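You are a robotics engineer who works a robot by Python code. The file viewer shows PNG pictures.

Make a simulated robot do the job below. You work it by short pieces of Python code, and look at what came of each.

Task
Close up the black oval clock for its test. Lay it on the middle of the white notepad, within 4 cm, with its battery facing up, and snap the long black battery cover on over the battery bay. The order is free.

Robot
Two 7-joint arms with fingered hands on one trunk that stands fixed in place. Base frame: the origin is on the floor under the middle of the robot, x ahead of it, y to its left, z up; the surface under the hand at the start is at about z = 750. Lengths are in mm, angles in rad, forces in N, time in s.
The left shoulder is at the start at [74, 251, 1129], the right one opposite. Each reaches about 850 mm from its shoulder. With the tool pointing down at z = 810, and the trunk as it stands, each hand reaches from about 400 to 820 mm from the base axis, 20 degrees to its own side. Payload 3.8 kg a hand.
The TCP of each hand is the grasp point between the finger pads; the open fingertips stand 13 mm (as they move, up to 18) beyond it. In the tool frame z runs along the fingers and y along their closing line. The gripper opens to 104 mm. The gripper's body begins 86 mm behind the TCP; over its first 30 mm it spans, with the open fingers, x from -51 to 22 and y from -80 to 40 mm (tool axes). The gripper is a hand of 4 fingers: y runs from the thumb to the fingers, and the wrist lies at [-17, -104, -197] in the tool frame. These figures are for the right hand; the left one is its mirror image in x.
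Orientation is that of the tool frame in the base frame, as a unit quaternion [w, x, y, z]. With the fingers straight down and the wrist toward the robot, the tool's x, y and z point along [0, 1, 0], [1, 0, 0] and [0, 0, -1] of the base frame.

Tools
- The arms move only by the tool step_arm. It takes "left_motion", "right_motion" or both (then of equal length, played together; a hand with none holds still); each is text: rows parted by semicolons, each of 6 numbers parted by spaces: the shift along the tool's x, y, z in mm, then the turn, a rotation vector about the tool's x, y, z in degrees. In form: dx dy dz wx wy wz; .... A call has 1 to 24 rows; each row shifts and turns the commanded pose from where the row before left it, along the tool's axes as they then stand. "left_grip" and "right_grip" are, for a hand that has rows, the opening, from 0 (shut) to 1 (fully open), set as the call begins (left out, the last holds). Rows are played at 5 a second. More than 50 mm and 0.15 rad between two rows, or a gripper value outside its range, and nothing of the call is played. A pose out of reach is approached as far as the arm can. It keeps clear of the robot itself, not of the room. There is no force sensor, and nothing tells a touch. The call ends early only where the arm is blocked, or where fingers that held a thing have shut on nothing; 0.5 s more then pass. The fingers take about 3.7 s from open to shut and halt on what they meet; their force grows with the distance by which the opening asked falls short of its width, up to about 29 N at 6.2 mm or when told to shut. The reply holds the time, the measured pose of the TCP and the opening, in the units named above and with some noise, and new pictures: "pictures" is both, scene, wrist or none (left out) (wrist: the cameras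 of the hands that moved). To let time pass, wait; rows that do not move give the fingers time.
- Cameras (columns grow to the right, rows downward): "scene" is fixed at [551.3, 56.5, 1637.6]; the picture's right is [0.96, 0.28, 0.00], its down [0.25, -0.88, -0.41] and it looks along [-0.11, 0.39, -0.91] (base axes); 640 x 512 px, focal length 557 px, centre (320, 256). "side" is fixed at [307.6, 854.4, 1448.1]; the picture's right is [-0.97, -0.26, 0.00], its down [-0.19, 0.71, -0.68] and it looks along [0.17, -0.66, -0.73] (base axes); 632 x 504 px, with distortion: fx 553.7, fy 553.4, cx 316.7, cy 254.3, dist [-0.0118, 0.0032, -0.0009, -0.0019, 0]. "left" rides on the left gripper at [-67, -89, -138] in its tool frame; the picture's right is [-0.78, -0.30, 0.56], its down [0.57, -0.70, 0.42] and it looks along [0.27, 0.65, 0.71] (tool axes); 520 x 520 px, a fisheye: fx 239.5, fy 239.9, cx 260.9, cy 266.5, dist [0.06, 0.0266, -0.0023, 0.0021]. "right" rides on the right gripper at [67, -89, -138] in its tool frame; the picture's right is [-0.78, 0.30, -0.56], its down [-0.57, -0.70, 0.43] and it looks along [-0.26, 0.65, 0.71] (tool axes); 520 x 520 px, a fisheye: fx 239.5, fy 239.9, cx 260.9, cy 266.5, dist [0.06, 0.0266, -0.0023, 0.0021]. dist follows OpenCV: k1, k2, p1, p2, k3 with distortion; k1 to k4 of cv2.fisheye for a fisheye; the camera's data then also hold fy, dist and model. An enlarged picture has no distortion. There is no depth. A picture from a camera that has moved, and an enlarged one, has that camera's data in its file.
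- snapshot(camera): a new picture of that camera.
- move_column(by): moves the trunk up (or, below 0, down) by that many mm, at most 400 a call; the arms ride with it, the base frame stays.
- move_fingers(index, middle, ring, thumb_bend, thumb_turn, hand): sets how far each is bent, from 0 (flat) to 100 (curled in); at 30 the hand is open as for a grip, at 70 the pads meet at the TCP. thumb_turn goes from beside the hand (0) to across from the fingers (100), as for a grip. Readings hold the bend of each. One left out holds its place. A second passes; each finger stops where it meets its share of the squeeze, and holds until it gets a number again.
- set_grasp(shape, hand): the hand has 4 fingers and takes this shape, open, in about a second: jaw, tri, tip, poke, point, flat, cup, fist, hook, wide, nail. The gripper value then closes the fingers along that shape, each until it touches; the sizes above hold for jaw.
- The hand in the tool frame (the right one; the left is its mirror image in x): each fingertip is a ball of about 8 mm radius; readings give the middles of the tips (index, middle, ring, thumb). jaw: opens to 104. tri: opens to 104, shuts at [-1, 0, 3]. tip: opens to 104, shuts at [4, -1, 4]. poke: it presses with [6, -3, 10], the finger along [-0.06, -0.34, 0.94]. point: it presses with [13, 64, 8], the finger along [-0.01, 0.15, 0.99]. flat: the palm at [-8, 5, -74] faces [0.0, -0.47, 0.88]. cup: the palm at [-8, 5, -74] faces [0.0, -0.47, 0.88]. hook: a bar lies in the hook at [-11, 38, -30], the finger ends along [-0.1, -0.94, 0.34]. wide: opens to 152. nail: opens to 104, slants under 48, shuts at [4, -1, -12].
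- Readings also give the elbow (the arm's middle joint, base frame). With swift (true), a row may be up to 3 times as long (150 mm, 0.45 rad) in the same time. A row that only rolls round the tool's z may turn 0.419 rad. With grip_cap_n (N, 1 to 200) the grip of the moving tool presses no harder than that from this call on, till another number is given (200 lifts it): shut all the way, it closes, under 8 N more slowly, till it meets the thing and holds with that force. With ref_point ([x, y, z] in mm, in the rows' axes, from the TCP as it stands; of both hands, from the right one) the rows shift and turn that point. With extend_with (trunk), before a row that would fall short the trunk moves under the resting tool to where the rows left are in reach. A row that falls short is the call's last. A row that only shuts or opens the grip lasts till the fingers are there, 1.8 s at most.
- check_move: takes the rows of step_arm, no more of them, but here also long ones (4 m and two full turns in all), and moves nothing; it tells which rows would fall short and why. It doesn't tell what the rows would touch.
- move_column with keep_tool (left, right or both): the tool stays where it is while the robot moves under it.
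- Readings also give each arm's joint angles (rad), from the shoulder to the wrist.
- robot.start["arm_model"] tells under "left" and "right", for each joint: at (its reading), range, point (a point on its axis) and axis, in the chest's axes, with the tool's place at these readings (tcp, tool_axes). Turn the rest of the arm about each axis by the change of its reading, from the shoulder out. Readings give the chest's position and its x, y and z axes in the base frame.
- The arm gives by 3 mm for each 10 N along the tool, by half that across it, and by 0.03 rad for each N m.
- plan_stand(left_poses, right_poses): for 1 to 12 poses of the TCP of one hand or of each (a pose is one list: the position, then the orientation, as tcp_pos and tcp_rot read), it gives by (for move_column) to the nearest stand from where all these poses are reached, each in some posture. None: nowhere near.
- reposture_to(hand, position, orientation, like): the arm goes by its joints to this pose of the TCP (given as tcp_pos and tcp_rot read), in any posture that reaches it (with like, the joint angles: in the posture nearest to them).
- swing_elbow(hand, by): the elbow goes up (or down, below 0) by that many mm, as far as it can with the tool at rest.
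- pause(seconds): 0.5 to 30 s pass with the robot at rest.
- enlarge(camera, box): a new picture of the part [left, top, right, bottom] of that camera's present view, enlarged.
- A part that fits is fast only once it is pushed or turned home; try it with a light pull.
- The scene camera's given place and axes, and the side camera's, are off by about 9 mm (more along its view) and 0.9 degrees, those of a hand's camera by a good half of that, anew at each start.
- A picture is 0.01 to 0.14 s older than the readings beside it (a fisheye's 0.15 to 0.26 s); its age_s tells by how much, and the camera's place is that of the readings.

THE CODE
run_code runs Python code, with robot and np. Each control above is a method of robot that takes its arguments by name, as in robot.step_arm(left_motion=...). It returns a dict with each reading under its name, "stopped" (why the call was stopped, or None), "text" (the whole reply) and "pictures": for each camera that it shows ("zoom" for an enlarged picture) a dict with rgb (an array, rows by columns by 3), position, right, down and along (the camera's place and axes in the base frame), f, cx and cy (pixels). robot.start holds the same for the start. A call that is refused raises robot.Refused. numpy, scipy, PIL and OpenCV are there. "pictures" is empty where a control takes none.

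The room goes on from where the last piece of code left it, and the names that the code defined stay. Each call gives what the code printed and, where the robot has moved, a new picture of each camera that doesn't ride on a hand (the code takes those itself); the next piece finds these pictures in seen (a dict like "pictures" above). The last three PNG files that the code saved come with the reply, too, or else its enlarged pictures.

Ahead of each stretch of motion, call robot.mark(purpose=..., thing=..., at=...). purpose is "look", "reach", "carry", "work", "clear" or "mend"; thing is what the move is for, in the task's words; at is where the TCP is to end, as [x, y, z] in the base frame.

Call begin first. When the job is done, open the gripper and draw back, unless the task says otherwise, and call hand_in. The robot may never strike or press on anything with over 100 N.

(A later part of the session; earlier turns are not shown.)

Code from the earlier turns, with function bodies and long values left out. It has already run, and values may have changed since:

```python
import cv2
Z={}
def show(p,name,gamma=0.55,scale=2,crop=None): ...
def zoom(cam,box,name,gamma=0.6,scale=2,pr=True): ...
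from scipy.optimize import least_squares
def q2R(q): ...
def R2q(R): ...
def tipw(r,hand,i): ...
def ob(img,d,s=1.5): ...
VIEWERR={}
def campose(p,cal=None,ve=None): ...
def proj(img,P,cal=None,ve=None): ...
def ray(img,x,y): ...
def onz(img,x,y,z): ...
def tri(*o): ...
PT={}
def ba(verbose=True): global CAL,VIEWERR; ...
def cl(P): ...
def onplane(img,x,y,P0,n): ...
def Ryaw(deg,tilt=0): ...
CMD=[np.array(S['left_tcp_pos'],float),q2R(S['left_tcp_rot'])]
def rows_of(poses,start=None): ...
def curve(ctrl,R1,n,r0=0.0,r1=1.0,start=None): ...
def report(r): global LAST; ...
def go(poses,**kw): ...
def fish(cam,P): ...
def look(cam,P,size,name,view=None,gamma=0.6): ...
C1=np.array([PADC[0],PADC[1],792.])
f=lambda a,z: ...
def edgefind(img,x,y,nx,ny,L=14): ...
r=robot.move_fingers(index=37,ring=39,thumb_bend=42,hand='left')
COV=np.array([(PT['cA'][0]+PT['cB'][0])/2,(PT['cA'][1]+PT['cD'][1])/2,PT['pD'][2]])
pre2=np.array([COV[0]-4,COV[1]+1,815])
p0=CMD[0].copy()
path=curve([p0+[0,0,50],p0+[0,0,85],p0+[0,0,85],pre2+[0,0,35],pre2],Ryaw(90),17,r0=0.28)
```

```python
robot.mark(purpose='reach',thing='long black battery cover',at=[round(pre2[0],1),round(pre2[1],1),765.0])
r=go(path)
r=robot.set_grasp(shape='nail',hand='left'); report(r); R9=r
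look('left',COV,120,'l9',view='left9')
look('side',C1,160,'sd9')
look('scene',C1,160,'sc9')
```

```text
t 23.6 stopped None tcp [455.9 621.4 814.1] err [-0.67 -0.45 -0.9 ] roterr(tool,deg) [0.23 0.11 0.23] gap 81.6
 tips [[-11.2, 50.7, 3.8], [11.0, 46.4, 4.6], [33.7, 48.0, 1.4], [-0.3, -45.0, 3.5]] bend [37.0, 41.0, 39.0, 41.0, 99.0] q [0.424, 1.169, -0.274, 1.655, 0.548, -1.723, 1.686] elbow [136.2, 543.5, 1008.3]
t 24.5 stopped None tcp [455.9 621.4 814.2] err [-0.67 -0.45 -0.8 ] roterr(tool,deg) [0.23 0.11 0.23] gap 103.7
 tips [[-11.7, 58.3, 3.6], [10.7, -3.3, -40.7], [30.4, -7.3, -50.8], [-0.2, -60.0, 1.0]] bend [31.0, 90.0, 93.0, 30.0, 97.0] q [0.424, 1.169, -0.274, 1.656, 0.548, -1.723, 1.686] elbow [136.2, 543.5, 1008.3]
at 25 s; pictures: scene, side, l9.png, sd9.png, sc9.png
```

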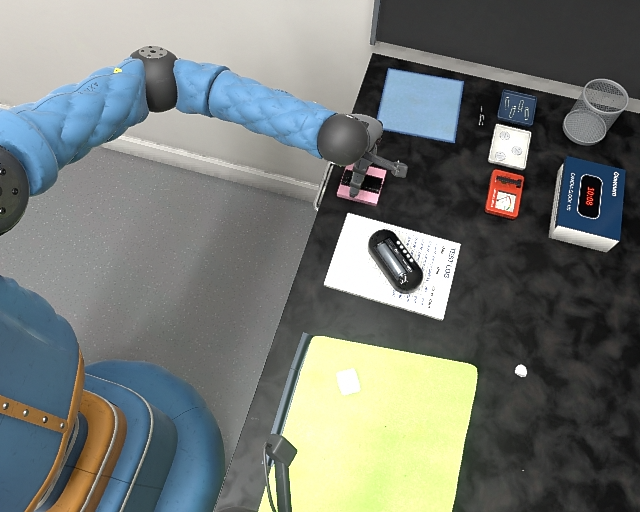

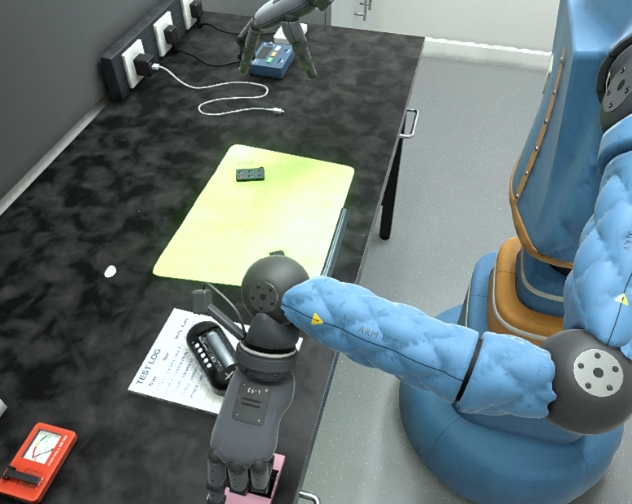

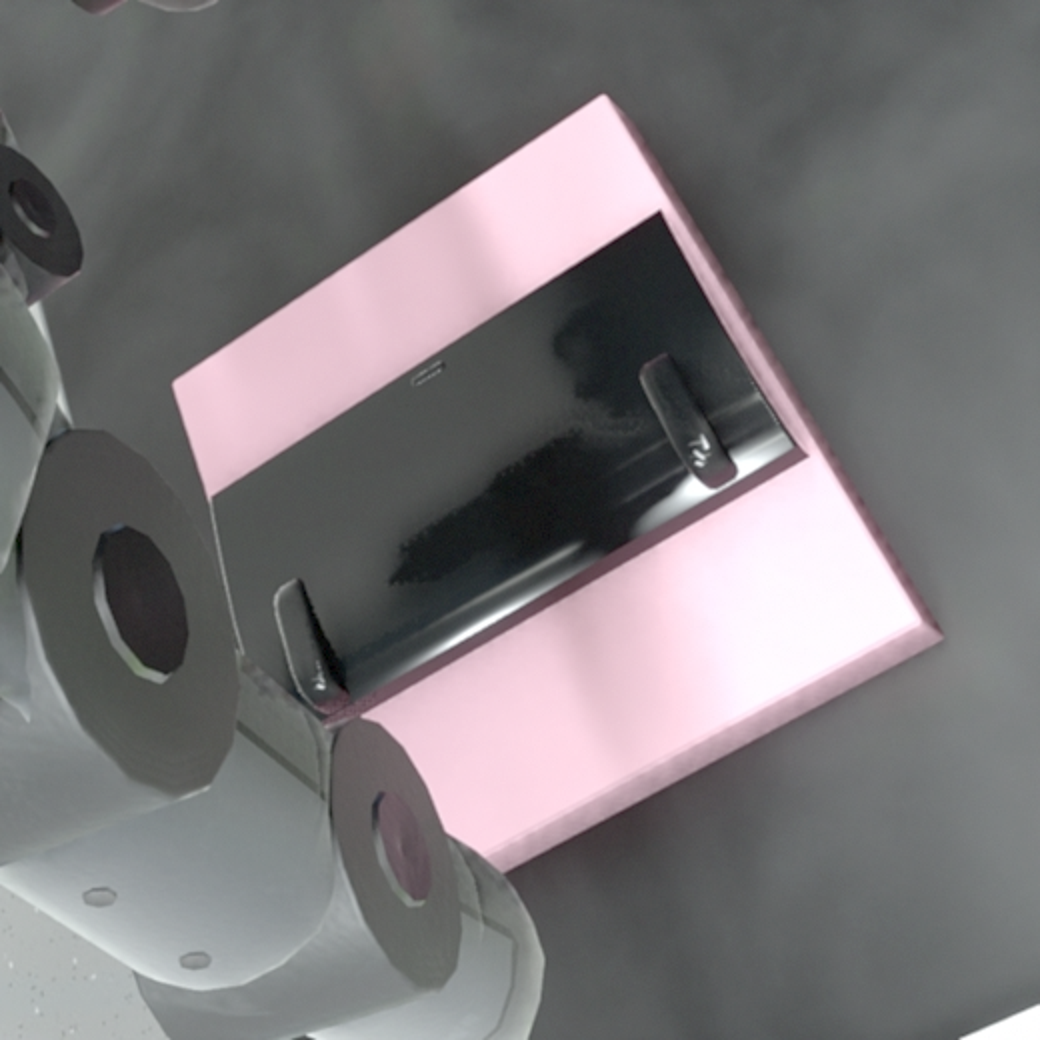

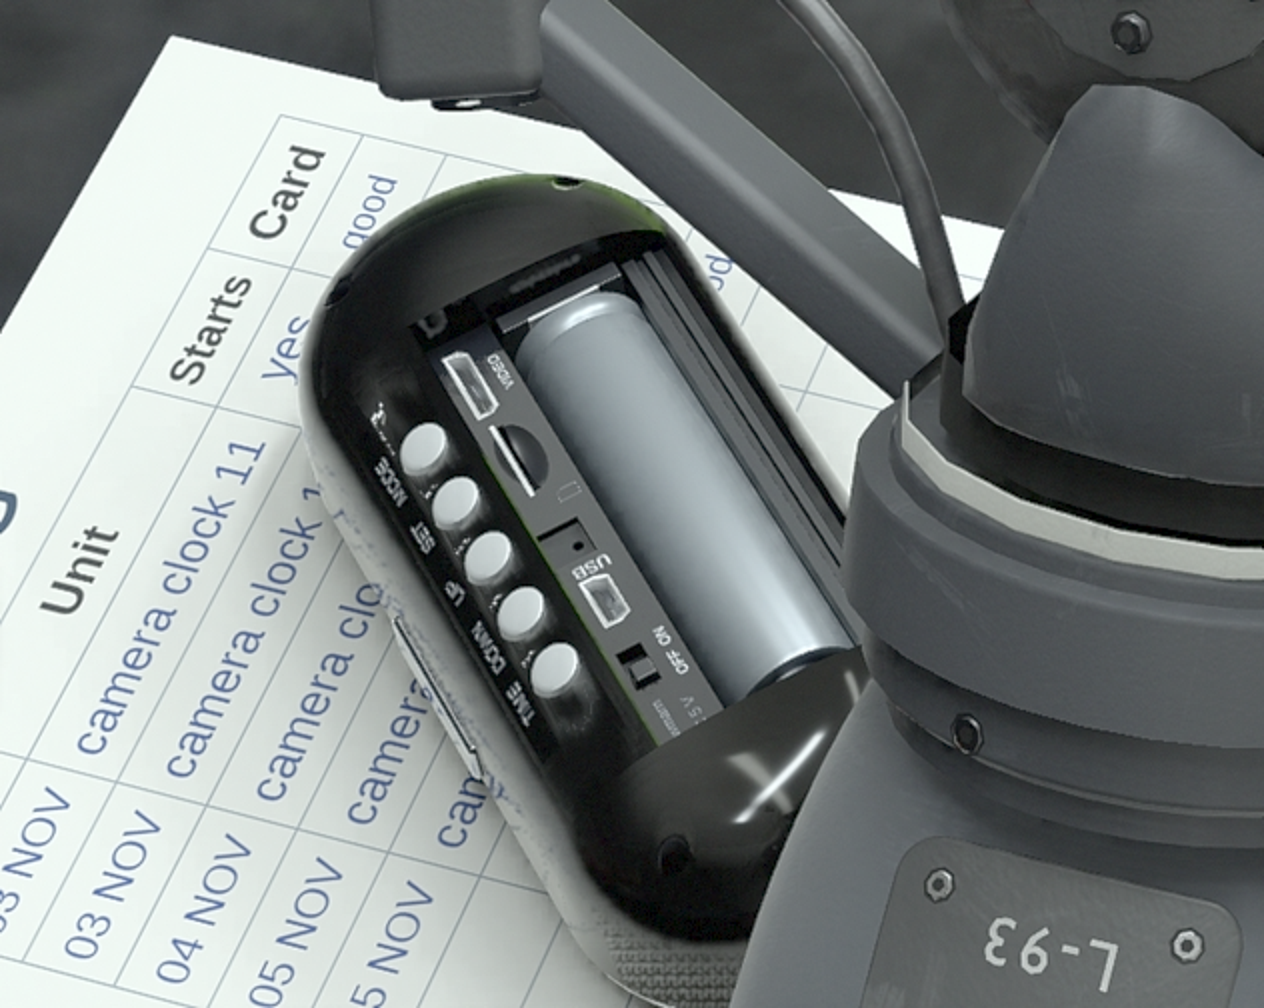

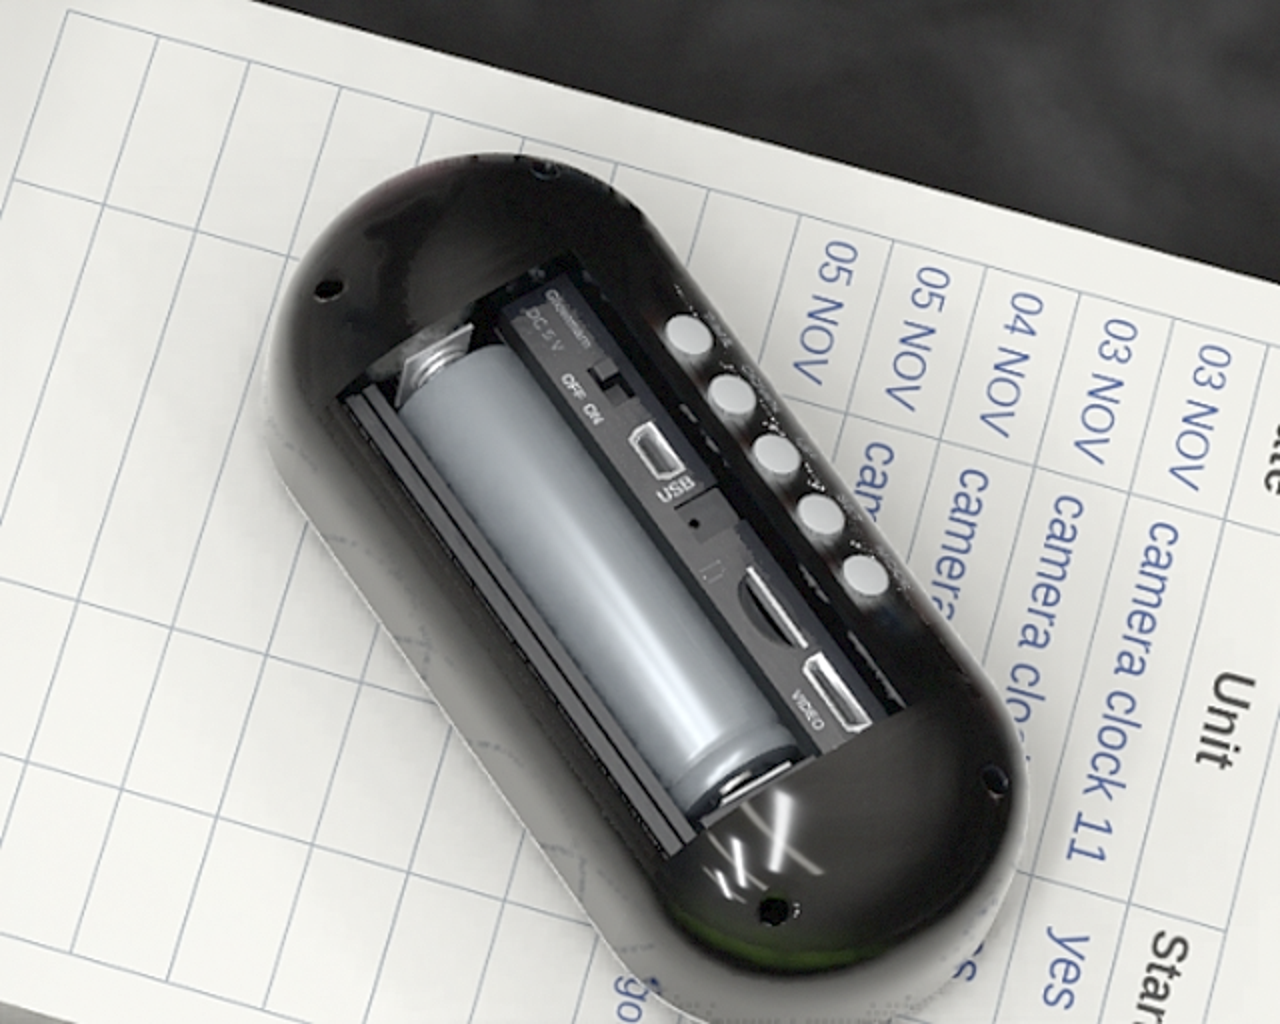

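```python
look('left',C1,170,'l9c',view='left9',gamma=0.5)
show(Z['sc9'],'a',gamma=0.4,scale=3.5,crop=[150,110,480,450])
show(Z['sd9'],'b',gamma=0.4,scale=4,crop=[170,90,450,400])
```

```text
at 25 s; pictures: l9c.png, a.png, b.png
```

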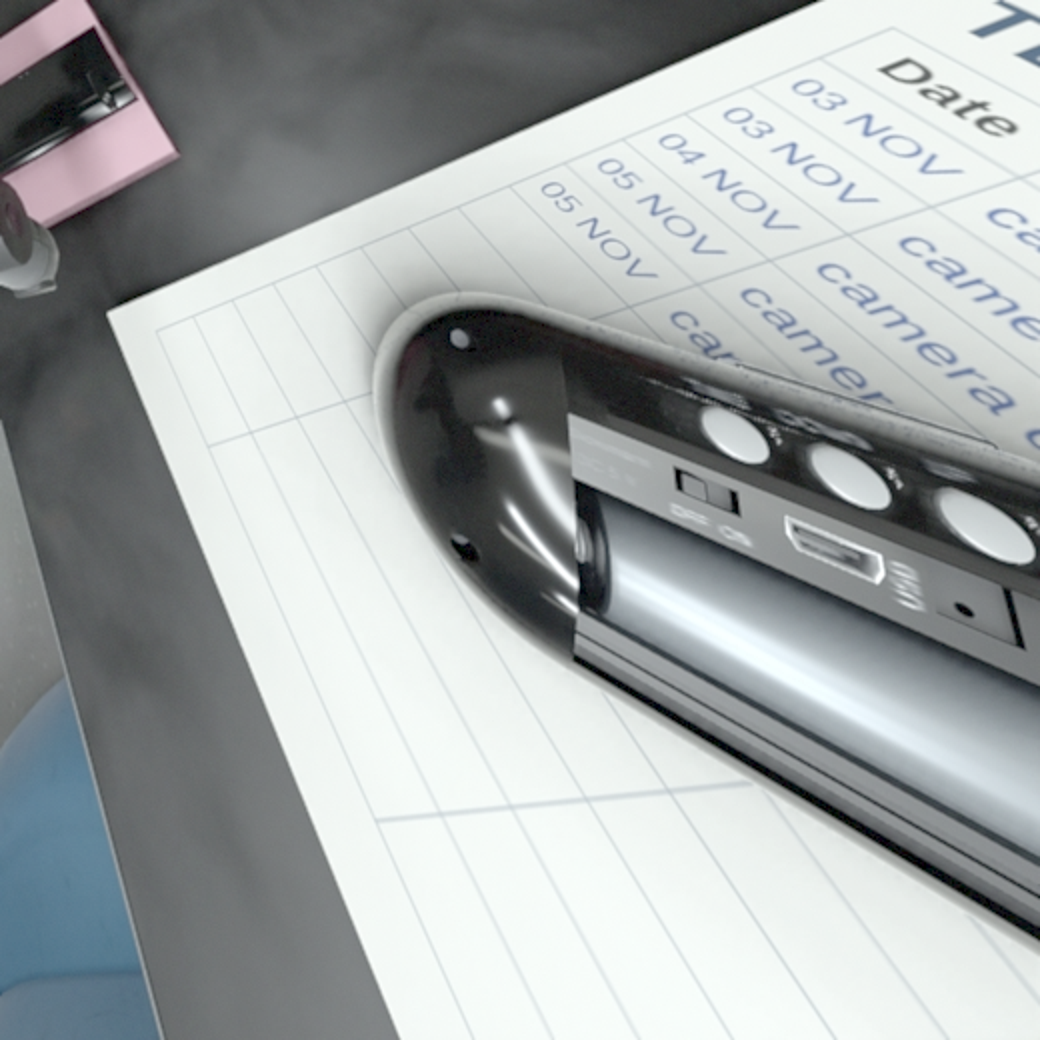

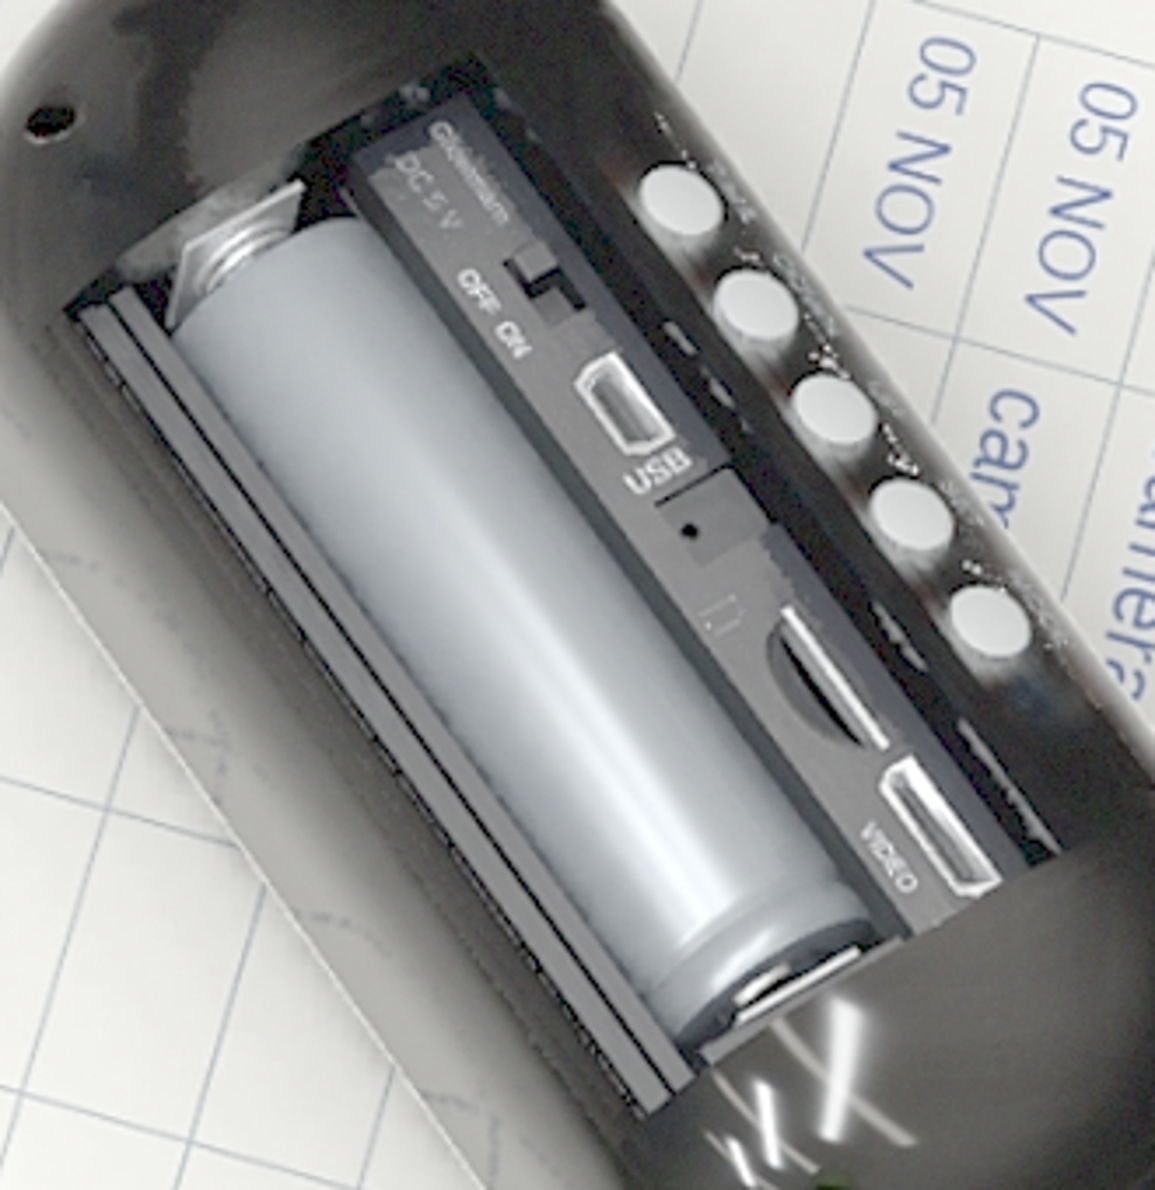

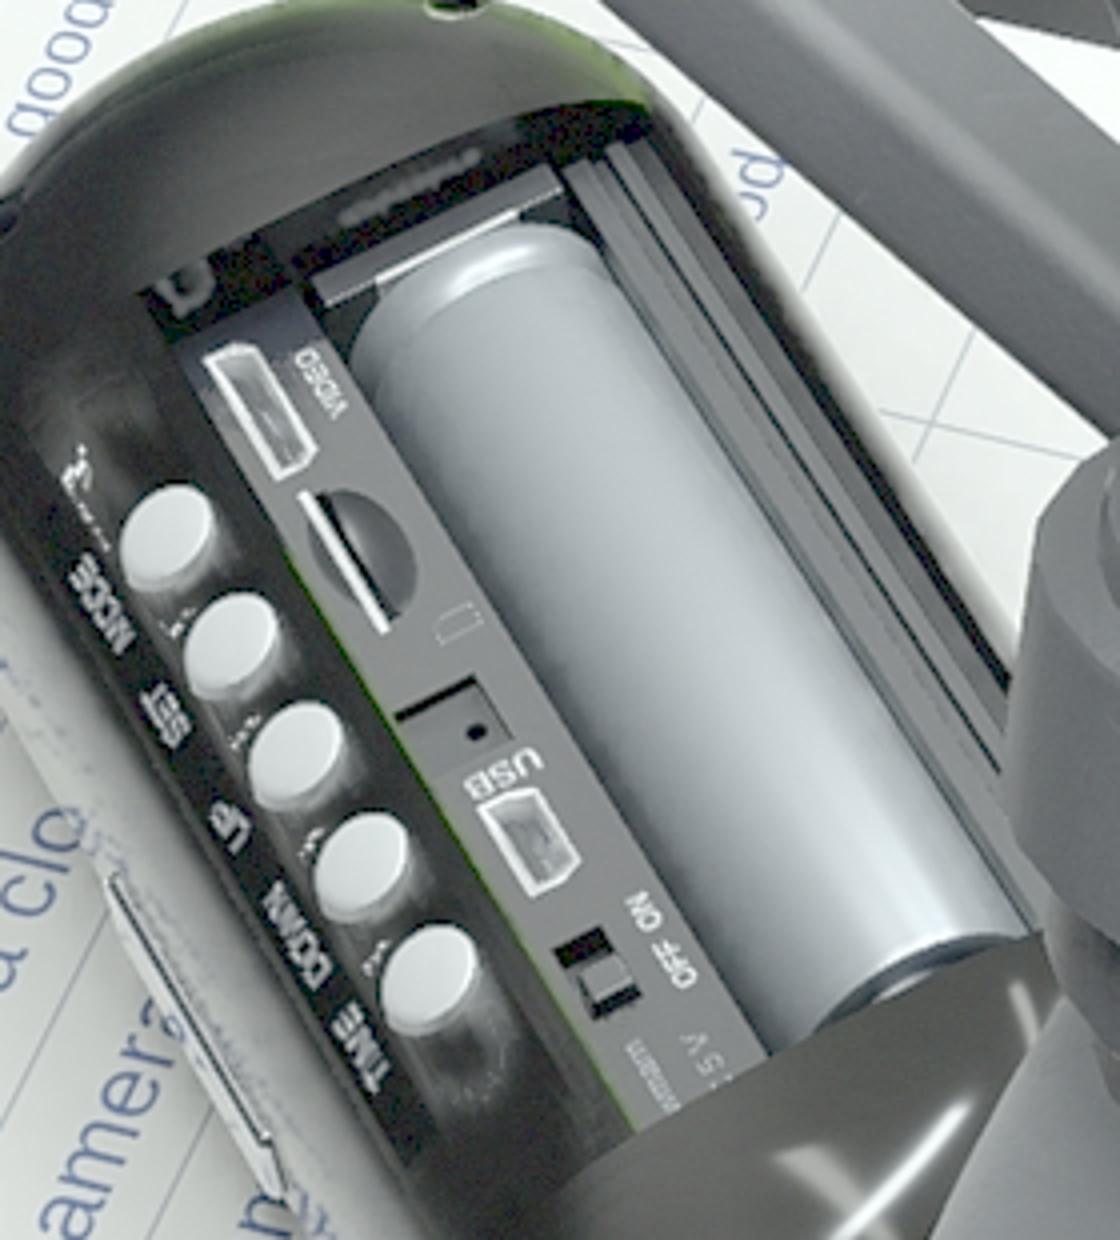

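```python
ob('l9',dict(pA=(172,384),pB=(604,93),pC=(922,622),cA=(212,497),cB=(662,210),cC=(809,457),cCt=(797,446)),2.5)
ob('l9c',dict(A=(106,313),gA=(157,331),gB=(893,28),n1=(736,435),n2=(850,476),nhole=(964,610)),3)
ob('sc9',dict(n1=(689,334),n2=(732,394),n3=(776,455),n4=(821,514),n5=(866,575),nhole=(694,523),gA=(69,10)))
ob('sd9',dict(n1=(555,668),n2=(521,611),n3=(488,555),n4=(456,501),n5=(424,447),nhole=(578,546),gC=(282,116),C=(172,35)))
ba(False)
for n in ['n1','n3','n5','nhole','cA','cB','cC','cD','cCt','cDt','pA','pC','A','C']: print(n,PT[n])
U=PT['n5']-PT['n1'];U[2]=0;U/=np.linalg.norm(U);V=np.cross([0,0,1],U);print('yaw',np.degrees(np.arctan2(V[1],V[0])))
A_=lambda x,y:('sc9',(x/3.5+150)*2,(y/3.5+110)*2); B_=lambda x,y:('sd9',(x/4+170)*2,(y/4+90)*2)
e1=onz(*A_(648,1116),784.5)-onz(*A_(78,315),784.5);print('yaw ledge',np.degrees(np.arctan2(e1[1],e1[0]))+90)
OC=PT['n3']-17.6*V;RC=np.array([U,V,[0,0,1]]).T
ck=lambda P:(np.array(P)-OC)@RC
print('OC',OC,'from pad centre',OC-(PT['A']+PT['C'])/2)
for n,o in dict(top5=[A_(1063,849),B_(136,292)],top1=[A_(476,53),('l9c',568,413)],ledge5=[A_(648,1116),B_(621,142)],ledge5b=[A_(671,1098),B_(605,152)],low1=[A_(62,309),('l9c',573,657)],ledge1=[A_(78,315),('l9c',576,645)],ledge5c=[A_(640,1120),B_(641,136)]).items():
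    P,e=tri(*o);print(n,ck(P),e)
for x,y in [(136,292),(250,235),(380,172),(500,124),(590,101),(650,106)]: print(ck(onplane(*B_(x,y),OC+36.9*U,U)))
COV=np.array([(PT['cA'][0]+PT['cB'][0])/2,(PT['cA'][1]+PT['cD'][1]+PT['cB'][1]+PT['cC'][1])/4,PT['pD'][2]]);print(COV)
T=np.array([COV[0]-4+0.6,COV[1]+1+0.4,783])
r=go(curve([T],Ryaw(89.9),10),left_grip=45/104); R10=r
for i in (0,3): print(tipw(r,'left',i)-COV)
look('left',COV+[0,0,8],120,'l10',view='left10')
look('scene',COV+[0,0,10],130,'sc10')
look('side',COV+[0,0,10],130,'sd10')
```

```text
cost 82.29368205748484 dof 229
scene [ -6.19  -3.94 -11.16] [ 0.69 -0.07 -0.53]
side [-0.9   2.15 -1.74] [ 0.33 -0.05  0.03]
left [ 0.86 -0.56  5.16] [ 0.17  0.2  -0.35]
right [ 1.35 -0.54  4.98] [-0.09  0.32 -0.14]
n1 [555.19 499.66 792.49]
n3 [569.57 486.47 792.34]
n5 [583.9  473.53 792.33]
nhole [562.02 478.06 784.78]
cA [423.93 637.9  761.99]
cB [497.23 637.78 762.2 ]
cC [497.24 602.4  761.18]
cD [424.02 602.65 761.14]
cCt [497.26 603.18 763.42]
cDt [423.97 603.16 763.78]
pA [422.69 657.76 760.8 ]
pC [498.51 582.03 760.74]
A [452.61 549.46 758.66]
C [660.2  398.4  758.79]
yaw 47.70518784063924
yaw ledge 47.70212207439309
OC [557.72 473.46 792.34] from pad centre [ 1.32 -0.48 33.61]
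top5 [36.77 11.65  1.03] [0.07 0.07]
top1 [-36.88  11.58   0.37] [0.02 0.02]
ledge5 [ 36.34 -21.82  -7.31] [0.29 0.29]
ledge5b [ 36.03 -20.17  -6.8 ] [0.07 0.07]
low1 [-36.86 -23.3   -5.32] [0.3 0.3]
ledge1 [-36.28 -22.02  -6.72] [0.42 0.42]
ledge5c [ 36.18 -22.84  -7.2 ] [0.06 0.06]
[36.9  11.69  0.91]
[36.9   3.62  1.04]
[36.9  -5.62  0.98]
[ 36.9  -14.06  -0.08]
[ 36.9  -20.26  -2.18]
[ 36.9  -24.13  -5.65]
[460.58 620.18 760.78]
t 28.2 stopped None tcp [456.8 622.7 782.8] err [-0.38  1.12 -0.2 ] roterr(tool,deg) [0.23 0.11 0.13] gap 44.7
 tips [[-9.9, 28.7, -12.8], [11.2, -2.8, -45.6], [30.0, -6.8, -54.0], [-1.5, -31.4, -12.7]] bend [63.0, 93.0, 95.0, 41.0, 100.0] q [0.4, 1.127, -0.298, 1.609, 0.504, -1.663, 1.7] elbow [138.1, 535.6, 992.1]
[ 6.26 31.23 34.69]
[ -2.38 -28.84  34.84]
at 28 s; pictures: scene, side, l10.png, sc10.png, sd10.png
```

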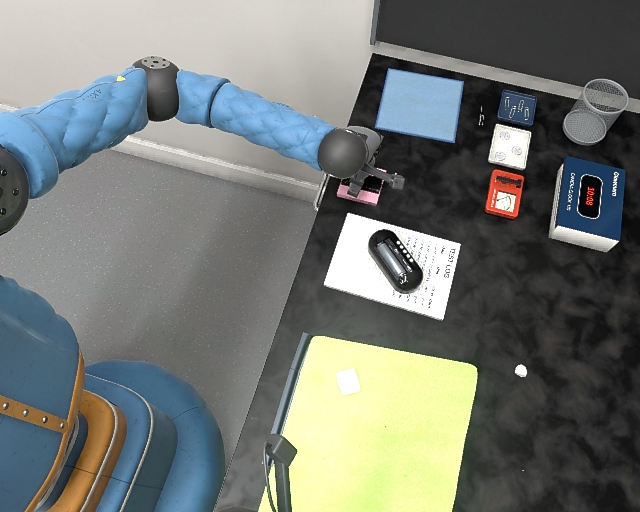

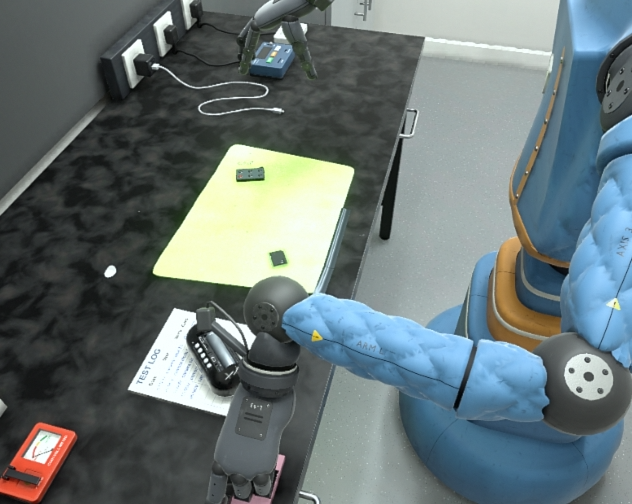

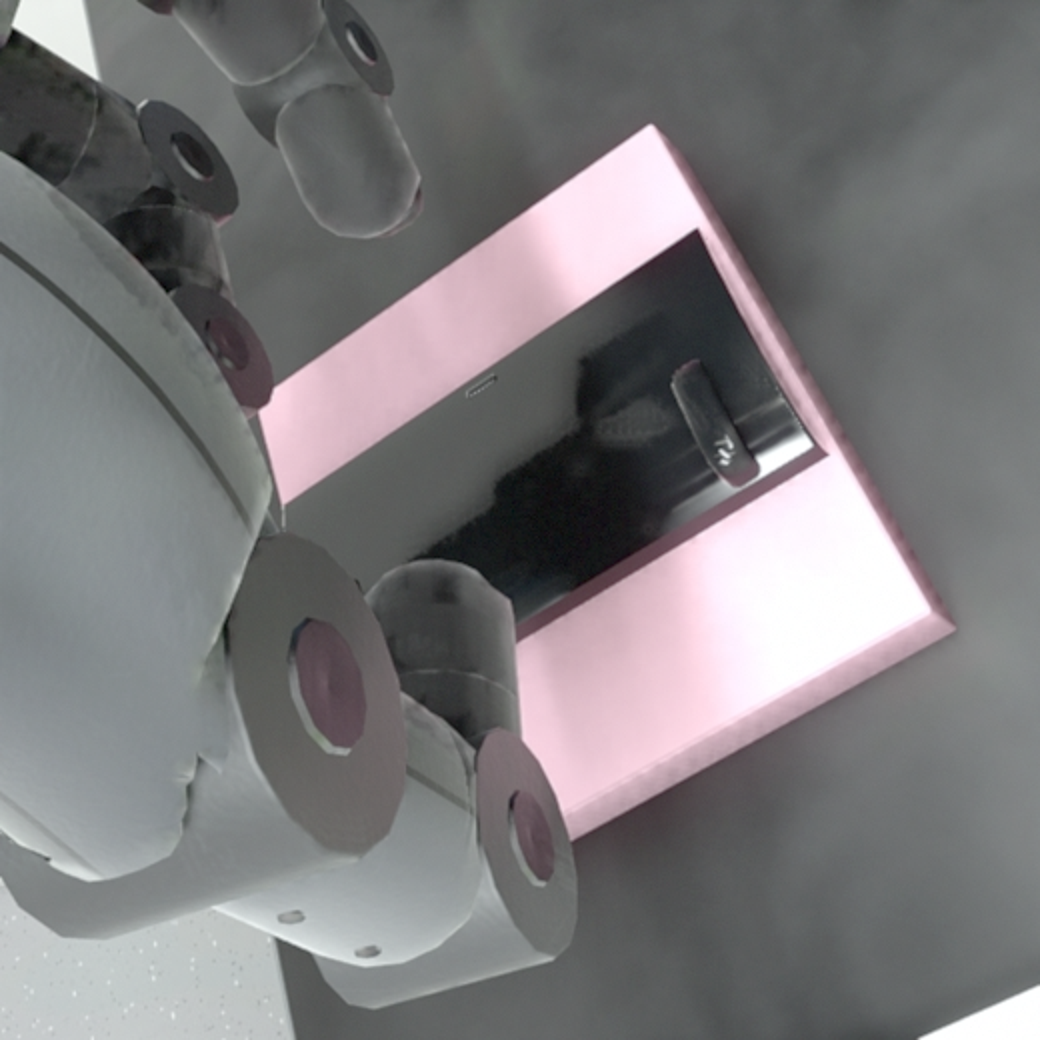

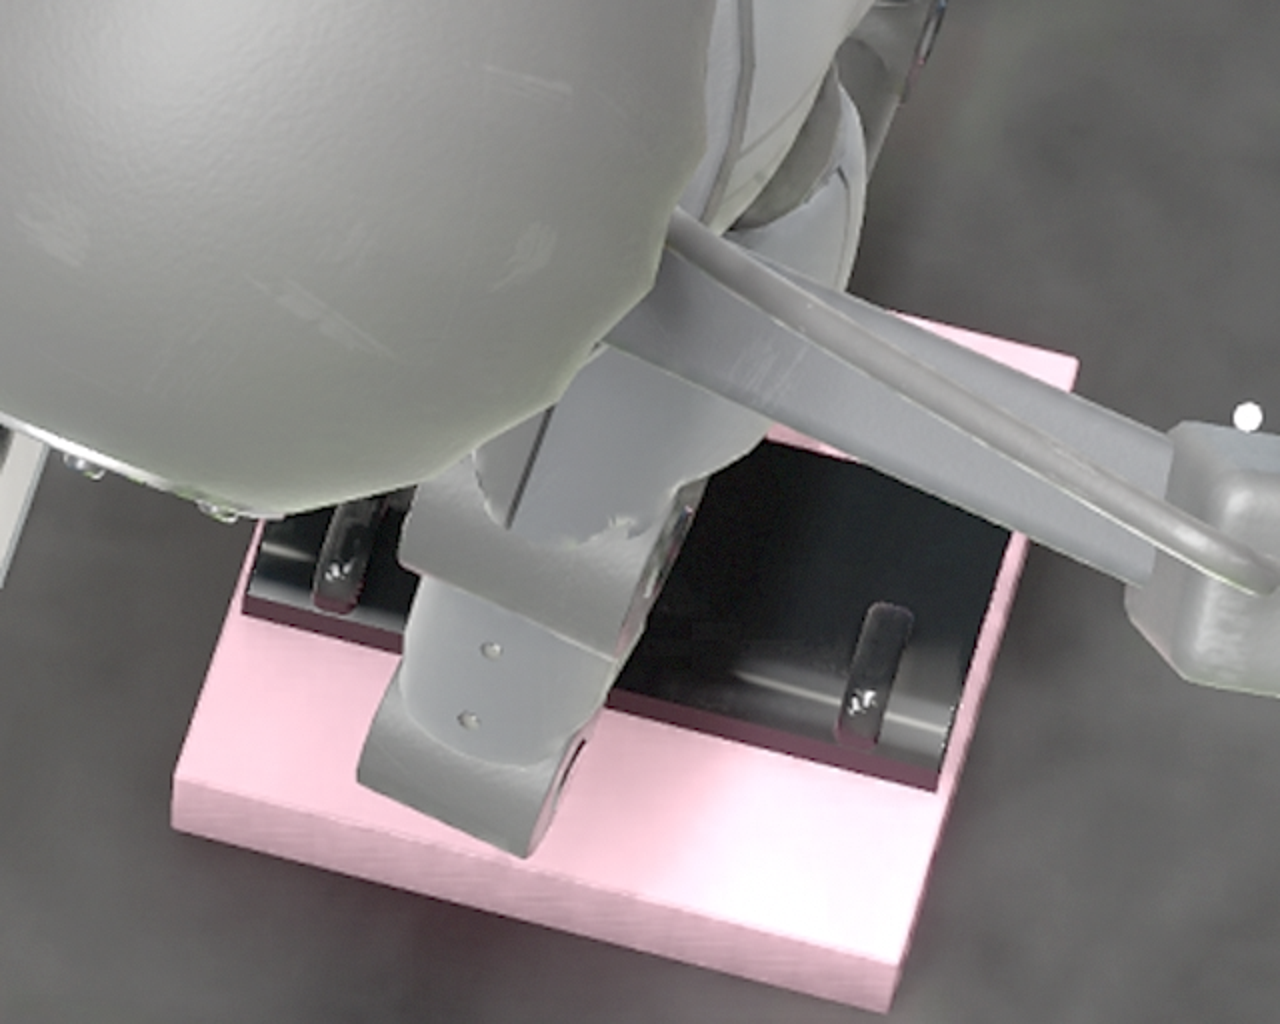

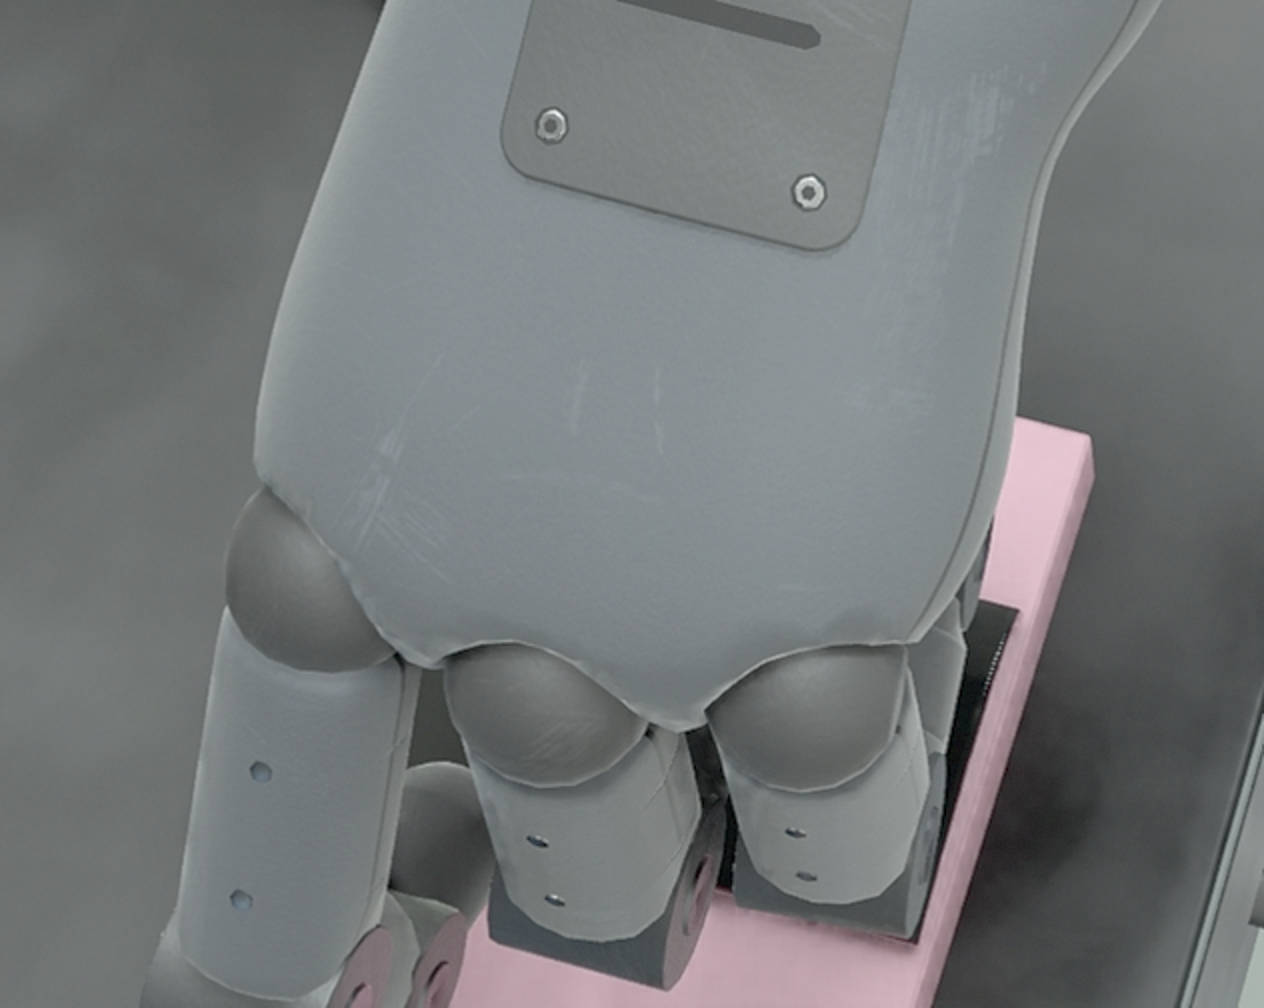

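```python
Rg=Ryaw(98)
T=np.array([COV[0],COV[1],757.3])-Rg@np.array([-5.5,-1.3,0])-np.array([-0.4,0.6,0])
robot.mark(purpose='reach',thing='long black battery cover',at=T.round(1).tolist())
r=go(curve([T+[0,0,10],T],Rg,7,r1=0.75)); R11=r
for i in (0,3): print(tipw(r,'left',i)-COV)
look('left',COV+[0,0,4],100,'l11',view='left11')
look('left',tipw(r,'left',0)-[0,0,6],45,'l11i',view='left11')
look('scene',COV+[0,0,10],130,'sc11')
```

```text
t 30.3 stopped None tcp [456.5 620.6 755.1] err [ 1.15  0.5  -2.2 ] roterr(tool,deg) [0.11 0.01 0.2 ] gap 44.7
 tips [[-9.9, 28.7, -12.8], [11.2, -2.8, -45.6], [30.0, -6.8, -54.0], [-1.5, -31.4, -12.7]] bend [63.0, 93.0, 95.0, 41.0, 100.0] q [0.454, 1.054, -0.351, 1.522, 0.454, -1.707, 1.798] elbow [153.5, 522.5, 977.8]
[ 1.84 30.22  7.06]
[  1.67 -30.46   7.08]
at 30 s; pictures: scene, side, l11.png, l11i.png, sc11.png
```

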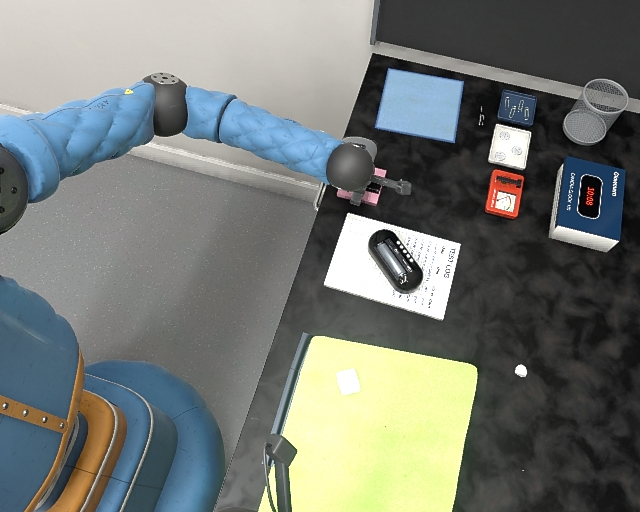

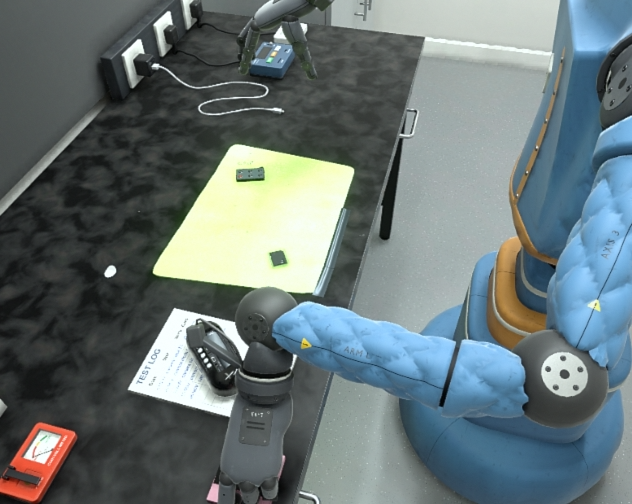

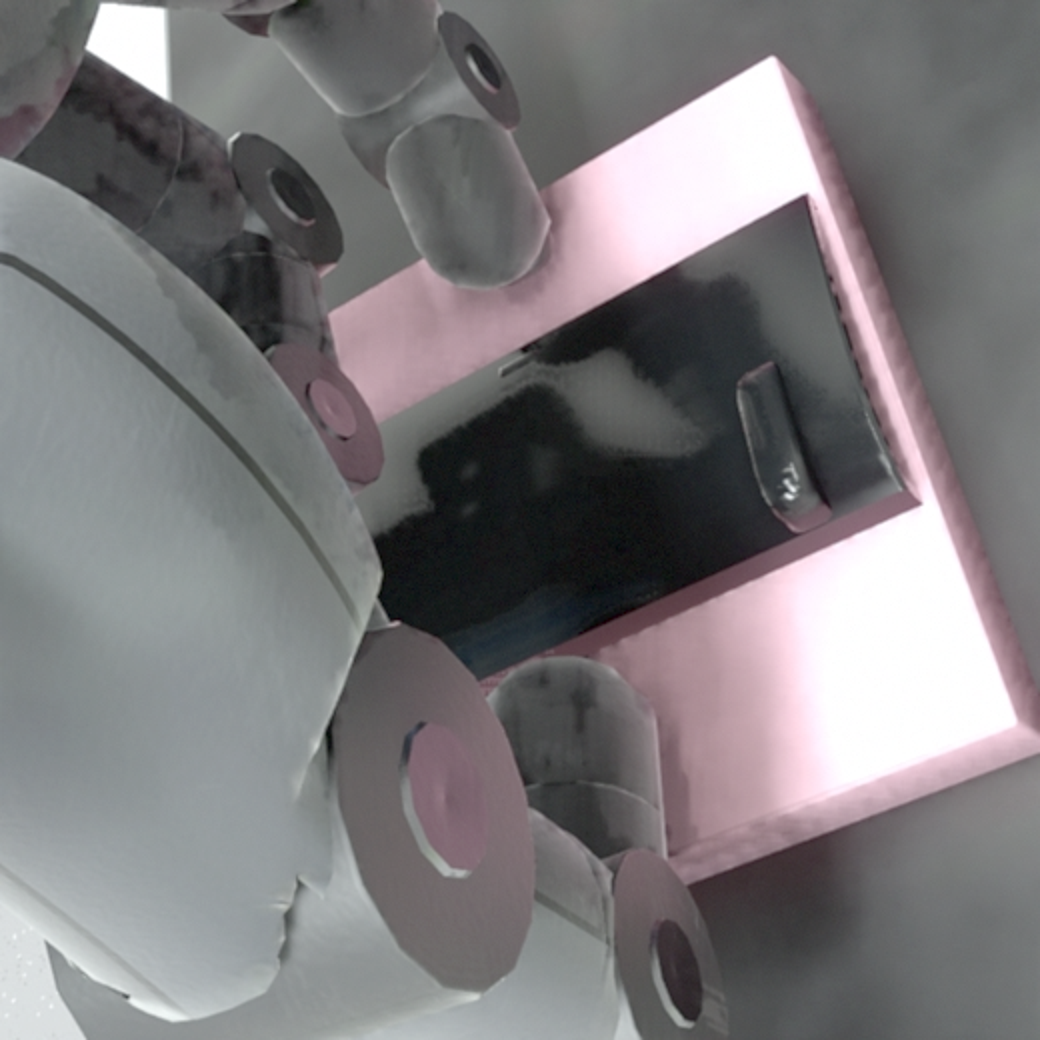

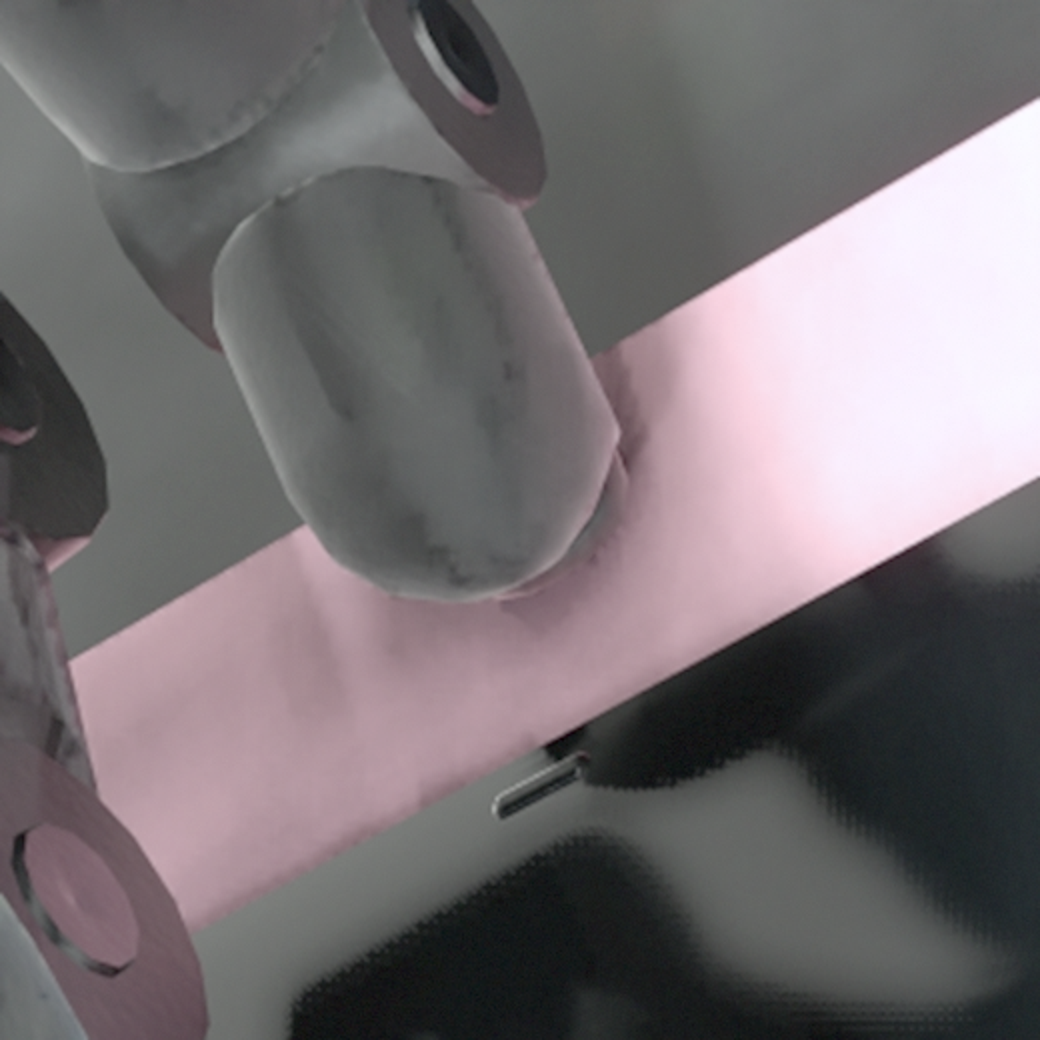

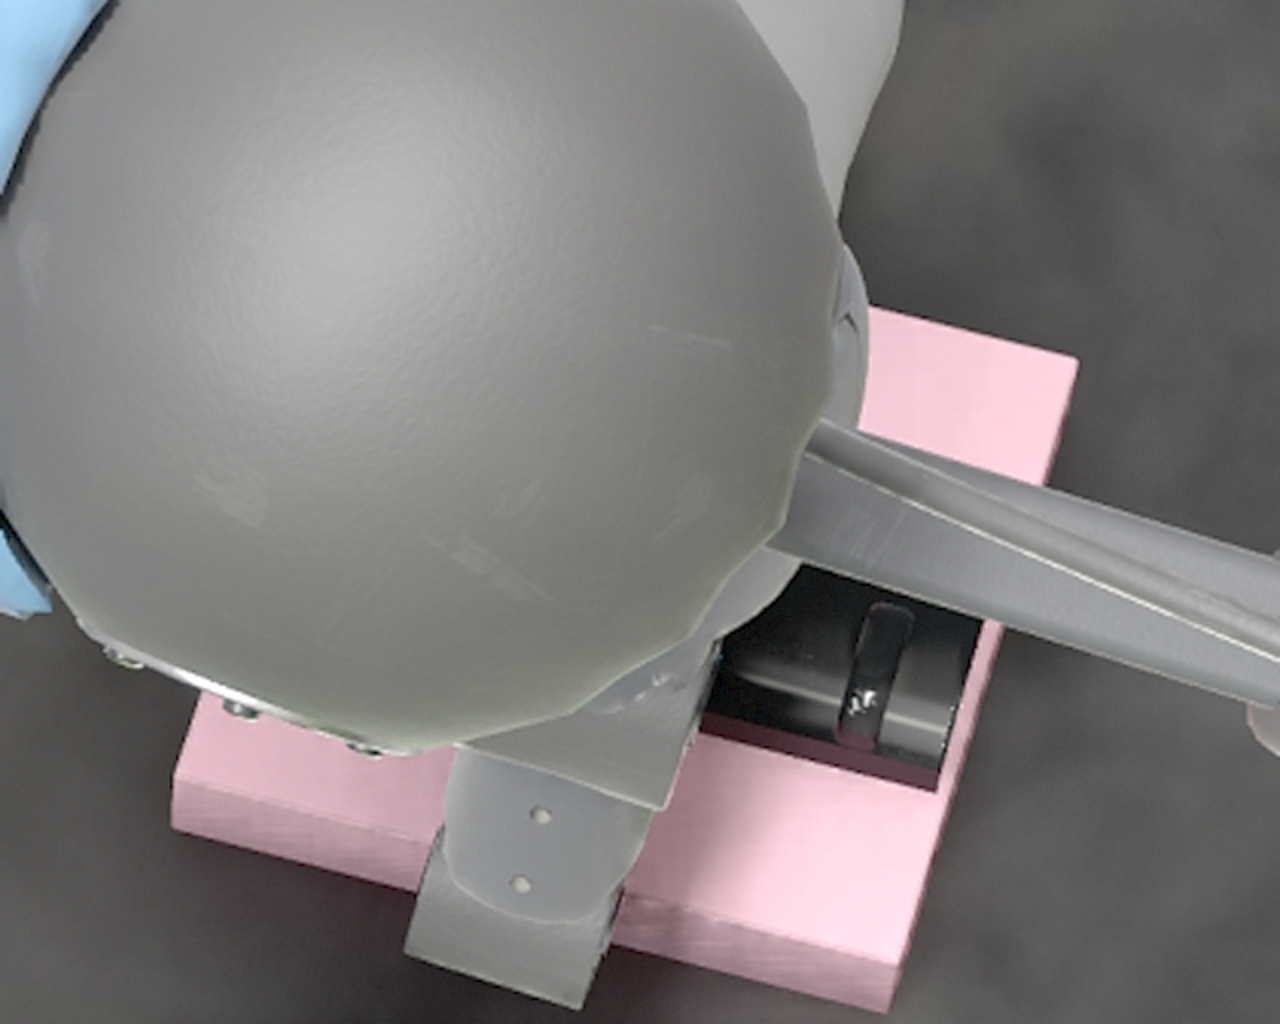

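```python
def pnp(img,d,sp=2.0,sr=0.004):
    p=Z[img]
    def res(e):
        ve={p['view']:e}
        return np.r_[((proj(img,np.array([PT[k] for k in d]),None,ve)-np.array(list(d.values())))/2).ravel(),e[:3]/sp,e[3:]/sr]
    s=least_squares(res,np.zeros(6),x_scale=[1,1,1,.005,.005,.005]); VIEWERR[p['view']]=s.x
    t0,R0=campose(p,None,{}); t1,R1_=campose(p)
    print('resid',(2*s.fun[:-6]).round(1))
    return lambda P: t1+R1_@R0.T@(np.array(P)-t0)
f10=pnp('l10',dict(pB=(652,123),pC=(933,611),cA=(282,503),cB=(698,229),cC=(829,454),cCt=(818,445)))
print('tcp10 by picture',f10(R10['left_tcp_pos'])-R10['left_tcp_pos'])
f11=pnp('l11',dict(pB=(774,56),pC=(1020,722),cB=(808,194),cC=(922,505),cCt=(908,489)))
print('tcp11 by picture',f11(R11['left_tcp_pos'])-R11['left_tcp_pos'])
for i in (0,3): print(f11(tipw(R11,'left',i))-COV, proj('l11',f11(tipw(R11,'left',i))), proj('l11i',f11(tipw(R11,'left',i))))
def warp_to(src,dst):
    a,b=Z[src],Z[dst]; s=b['f']/a['f']
    M=np.array([[s,0,b['cx']-.5-s*(a['cx']-.5)],[0,s,b['cy']-.5-s*(a['cy']-.5)]])
    return cv2.warpAffine(a['rgb'],M,b['rgb'].shape[1::-1],flags=cv2.INTER_CUBIC)
def overlay(src,dst,name):
    w=warp_to(src,dst).mean(2); g=Z[dst]['rgb'].mean(2)
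    show({'rgb':np.dstack([w,g,g])},name,0.5,2)
overlay('l10','l11','a')
```

```text
resid [-0.1 -0.6 -1.2  0.6  1.1  1.7  0.1 -1.9 -0.2  1.1  0.9 -1. ]
tcp10 by picture [ 1.18 -1.05 -0.03]
resid [ 0.1 -0.7 -1.7  0.4 -0.4  0.5  0.3 -0.6  1.7  0.4]
tcp11 by picture [-0.94 -0.19  0.72]
[ 0.95 30.02  7.78] [478.72 233.18] [444.24 463.23]
[  0.69 -30.67   7.8 ] [578.68 770.5 ] [ 692.17 1795.99]
at 30 s; pictures: a.png
```

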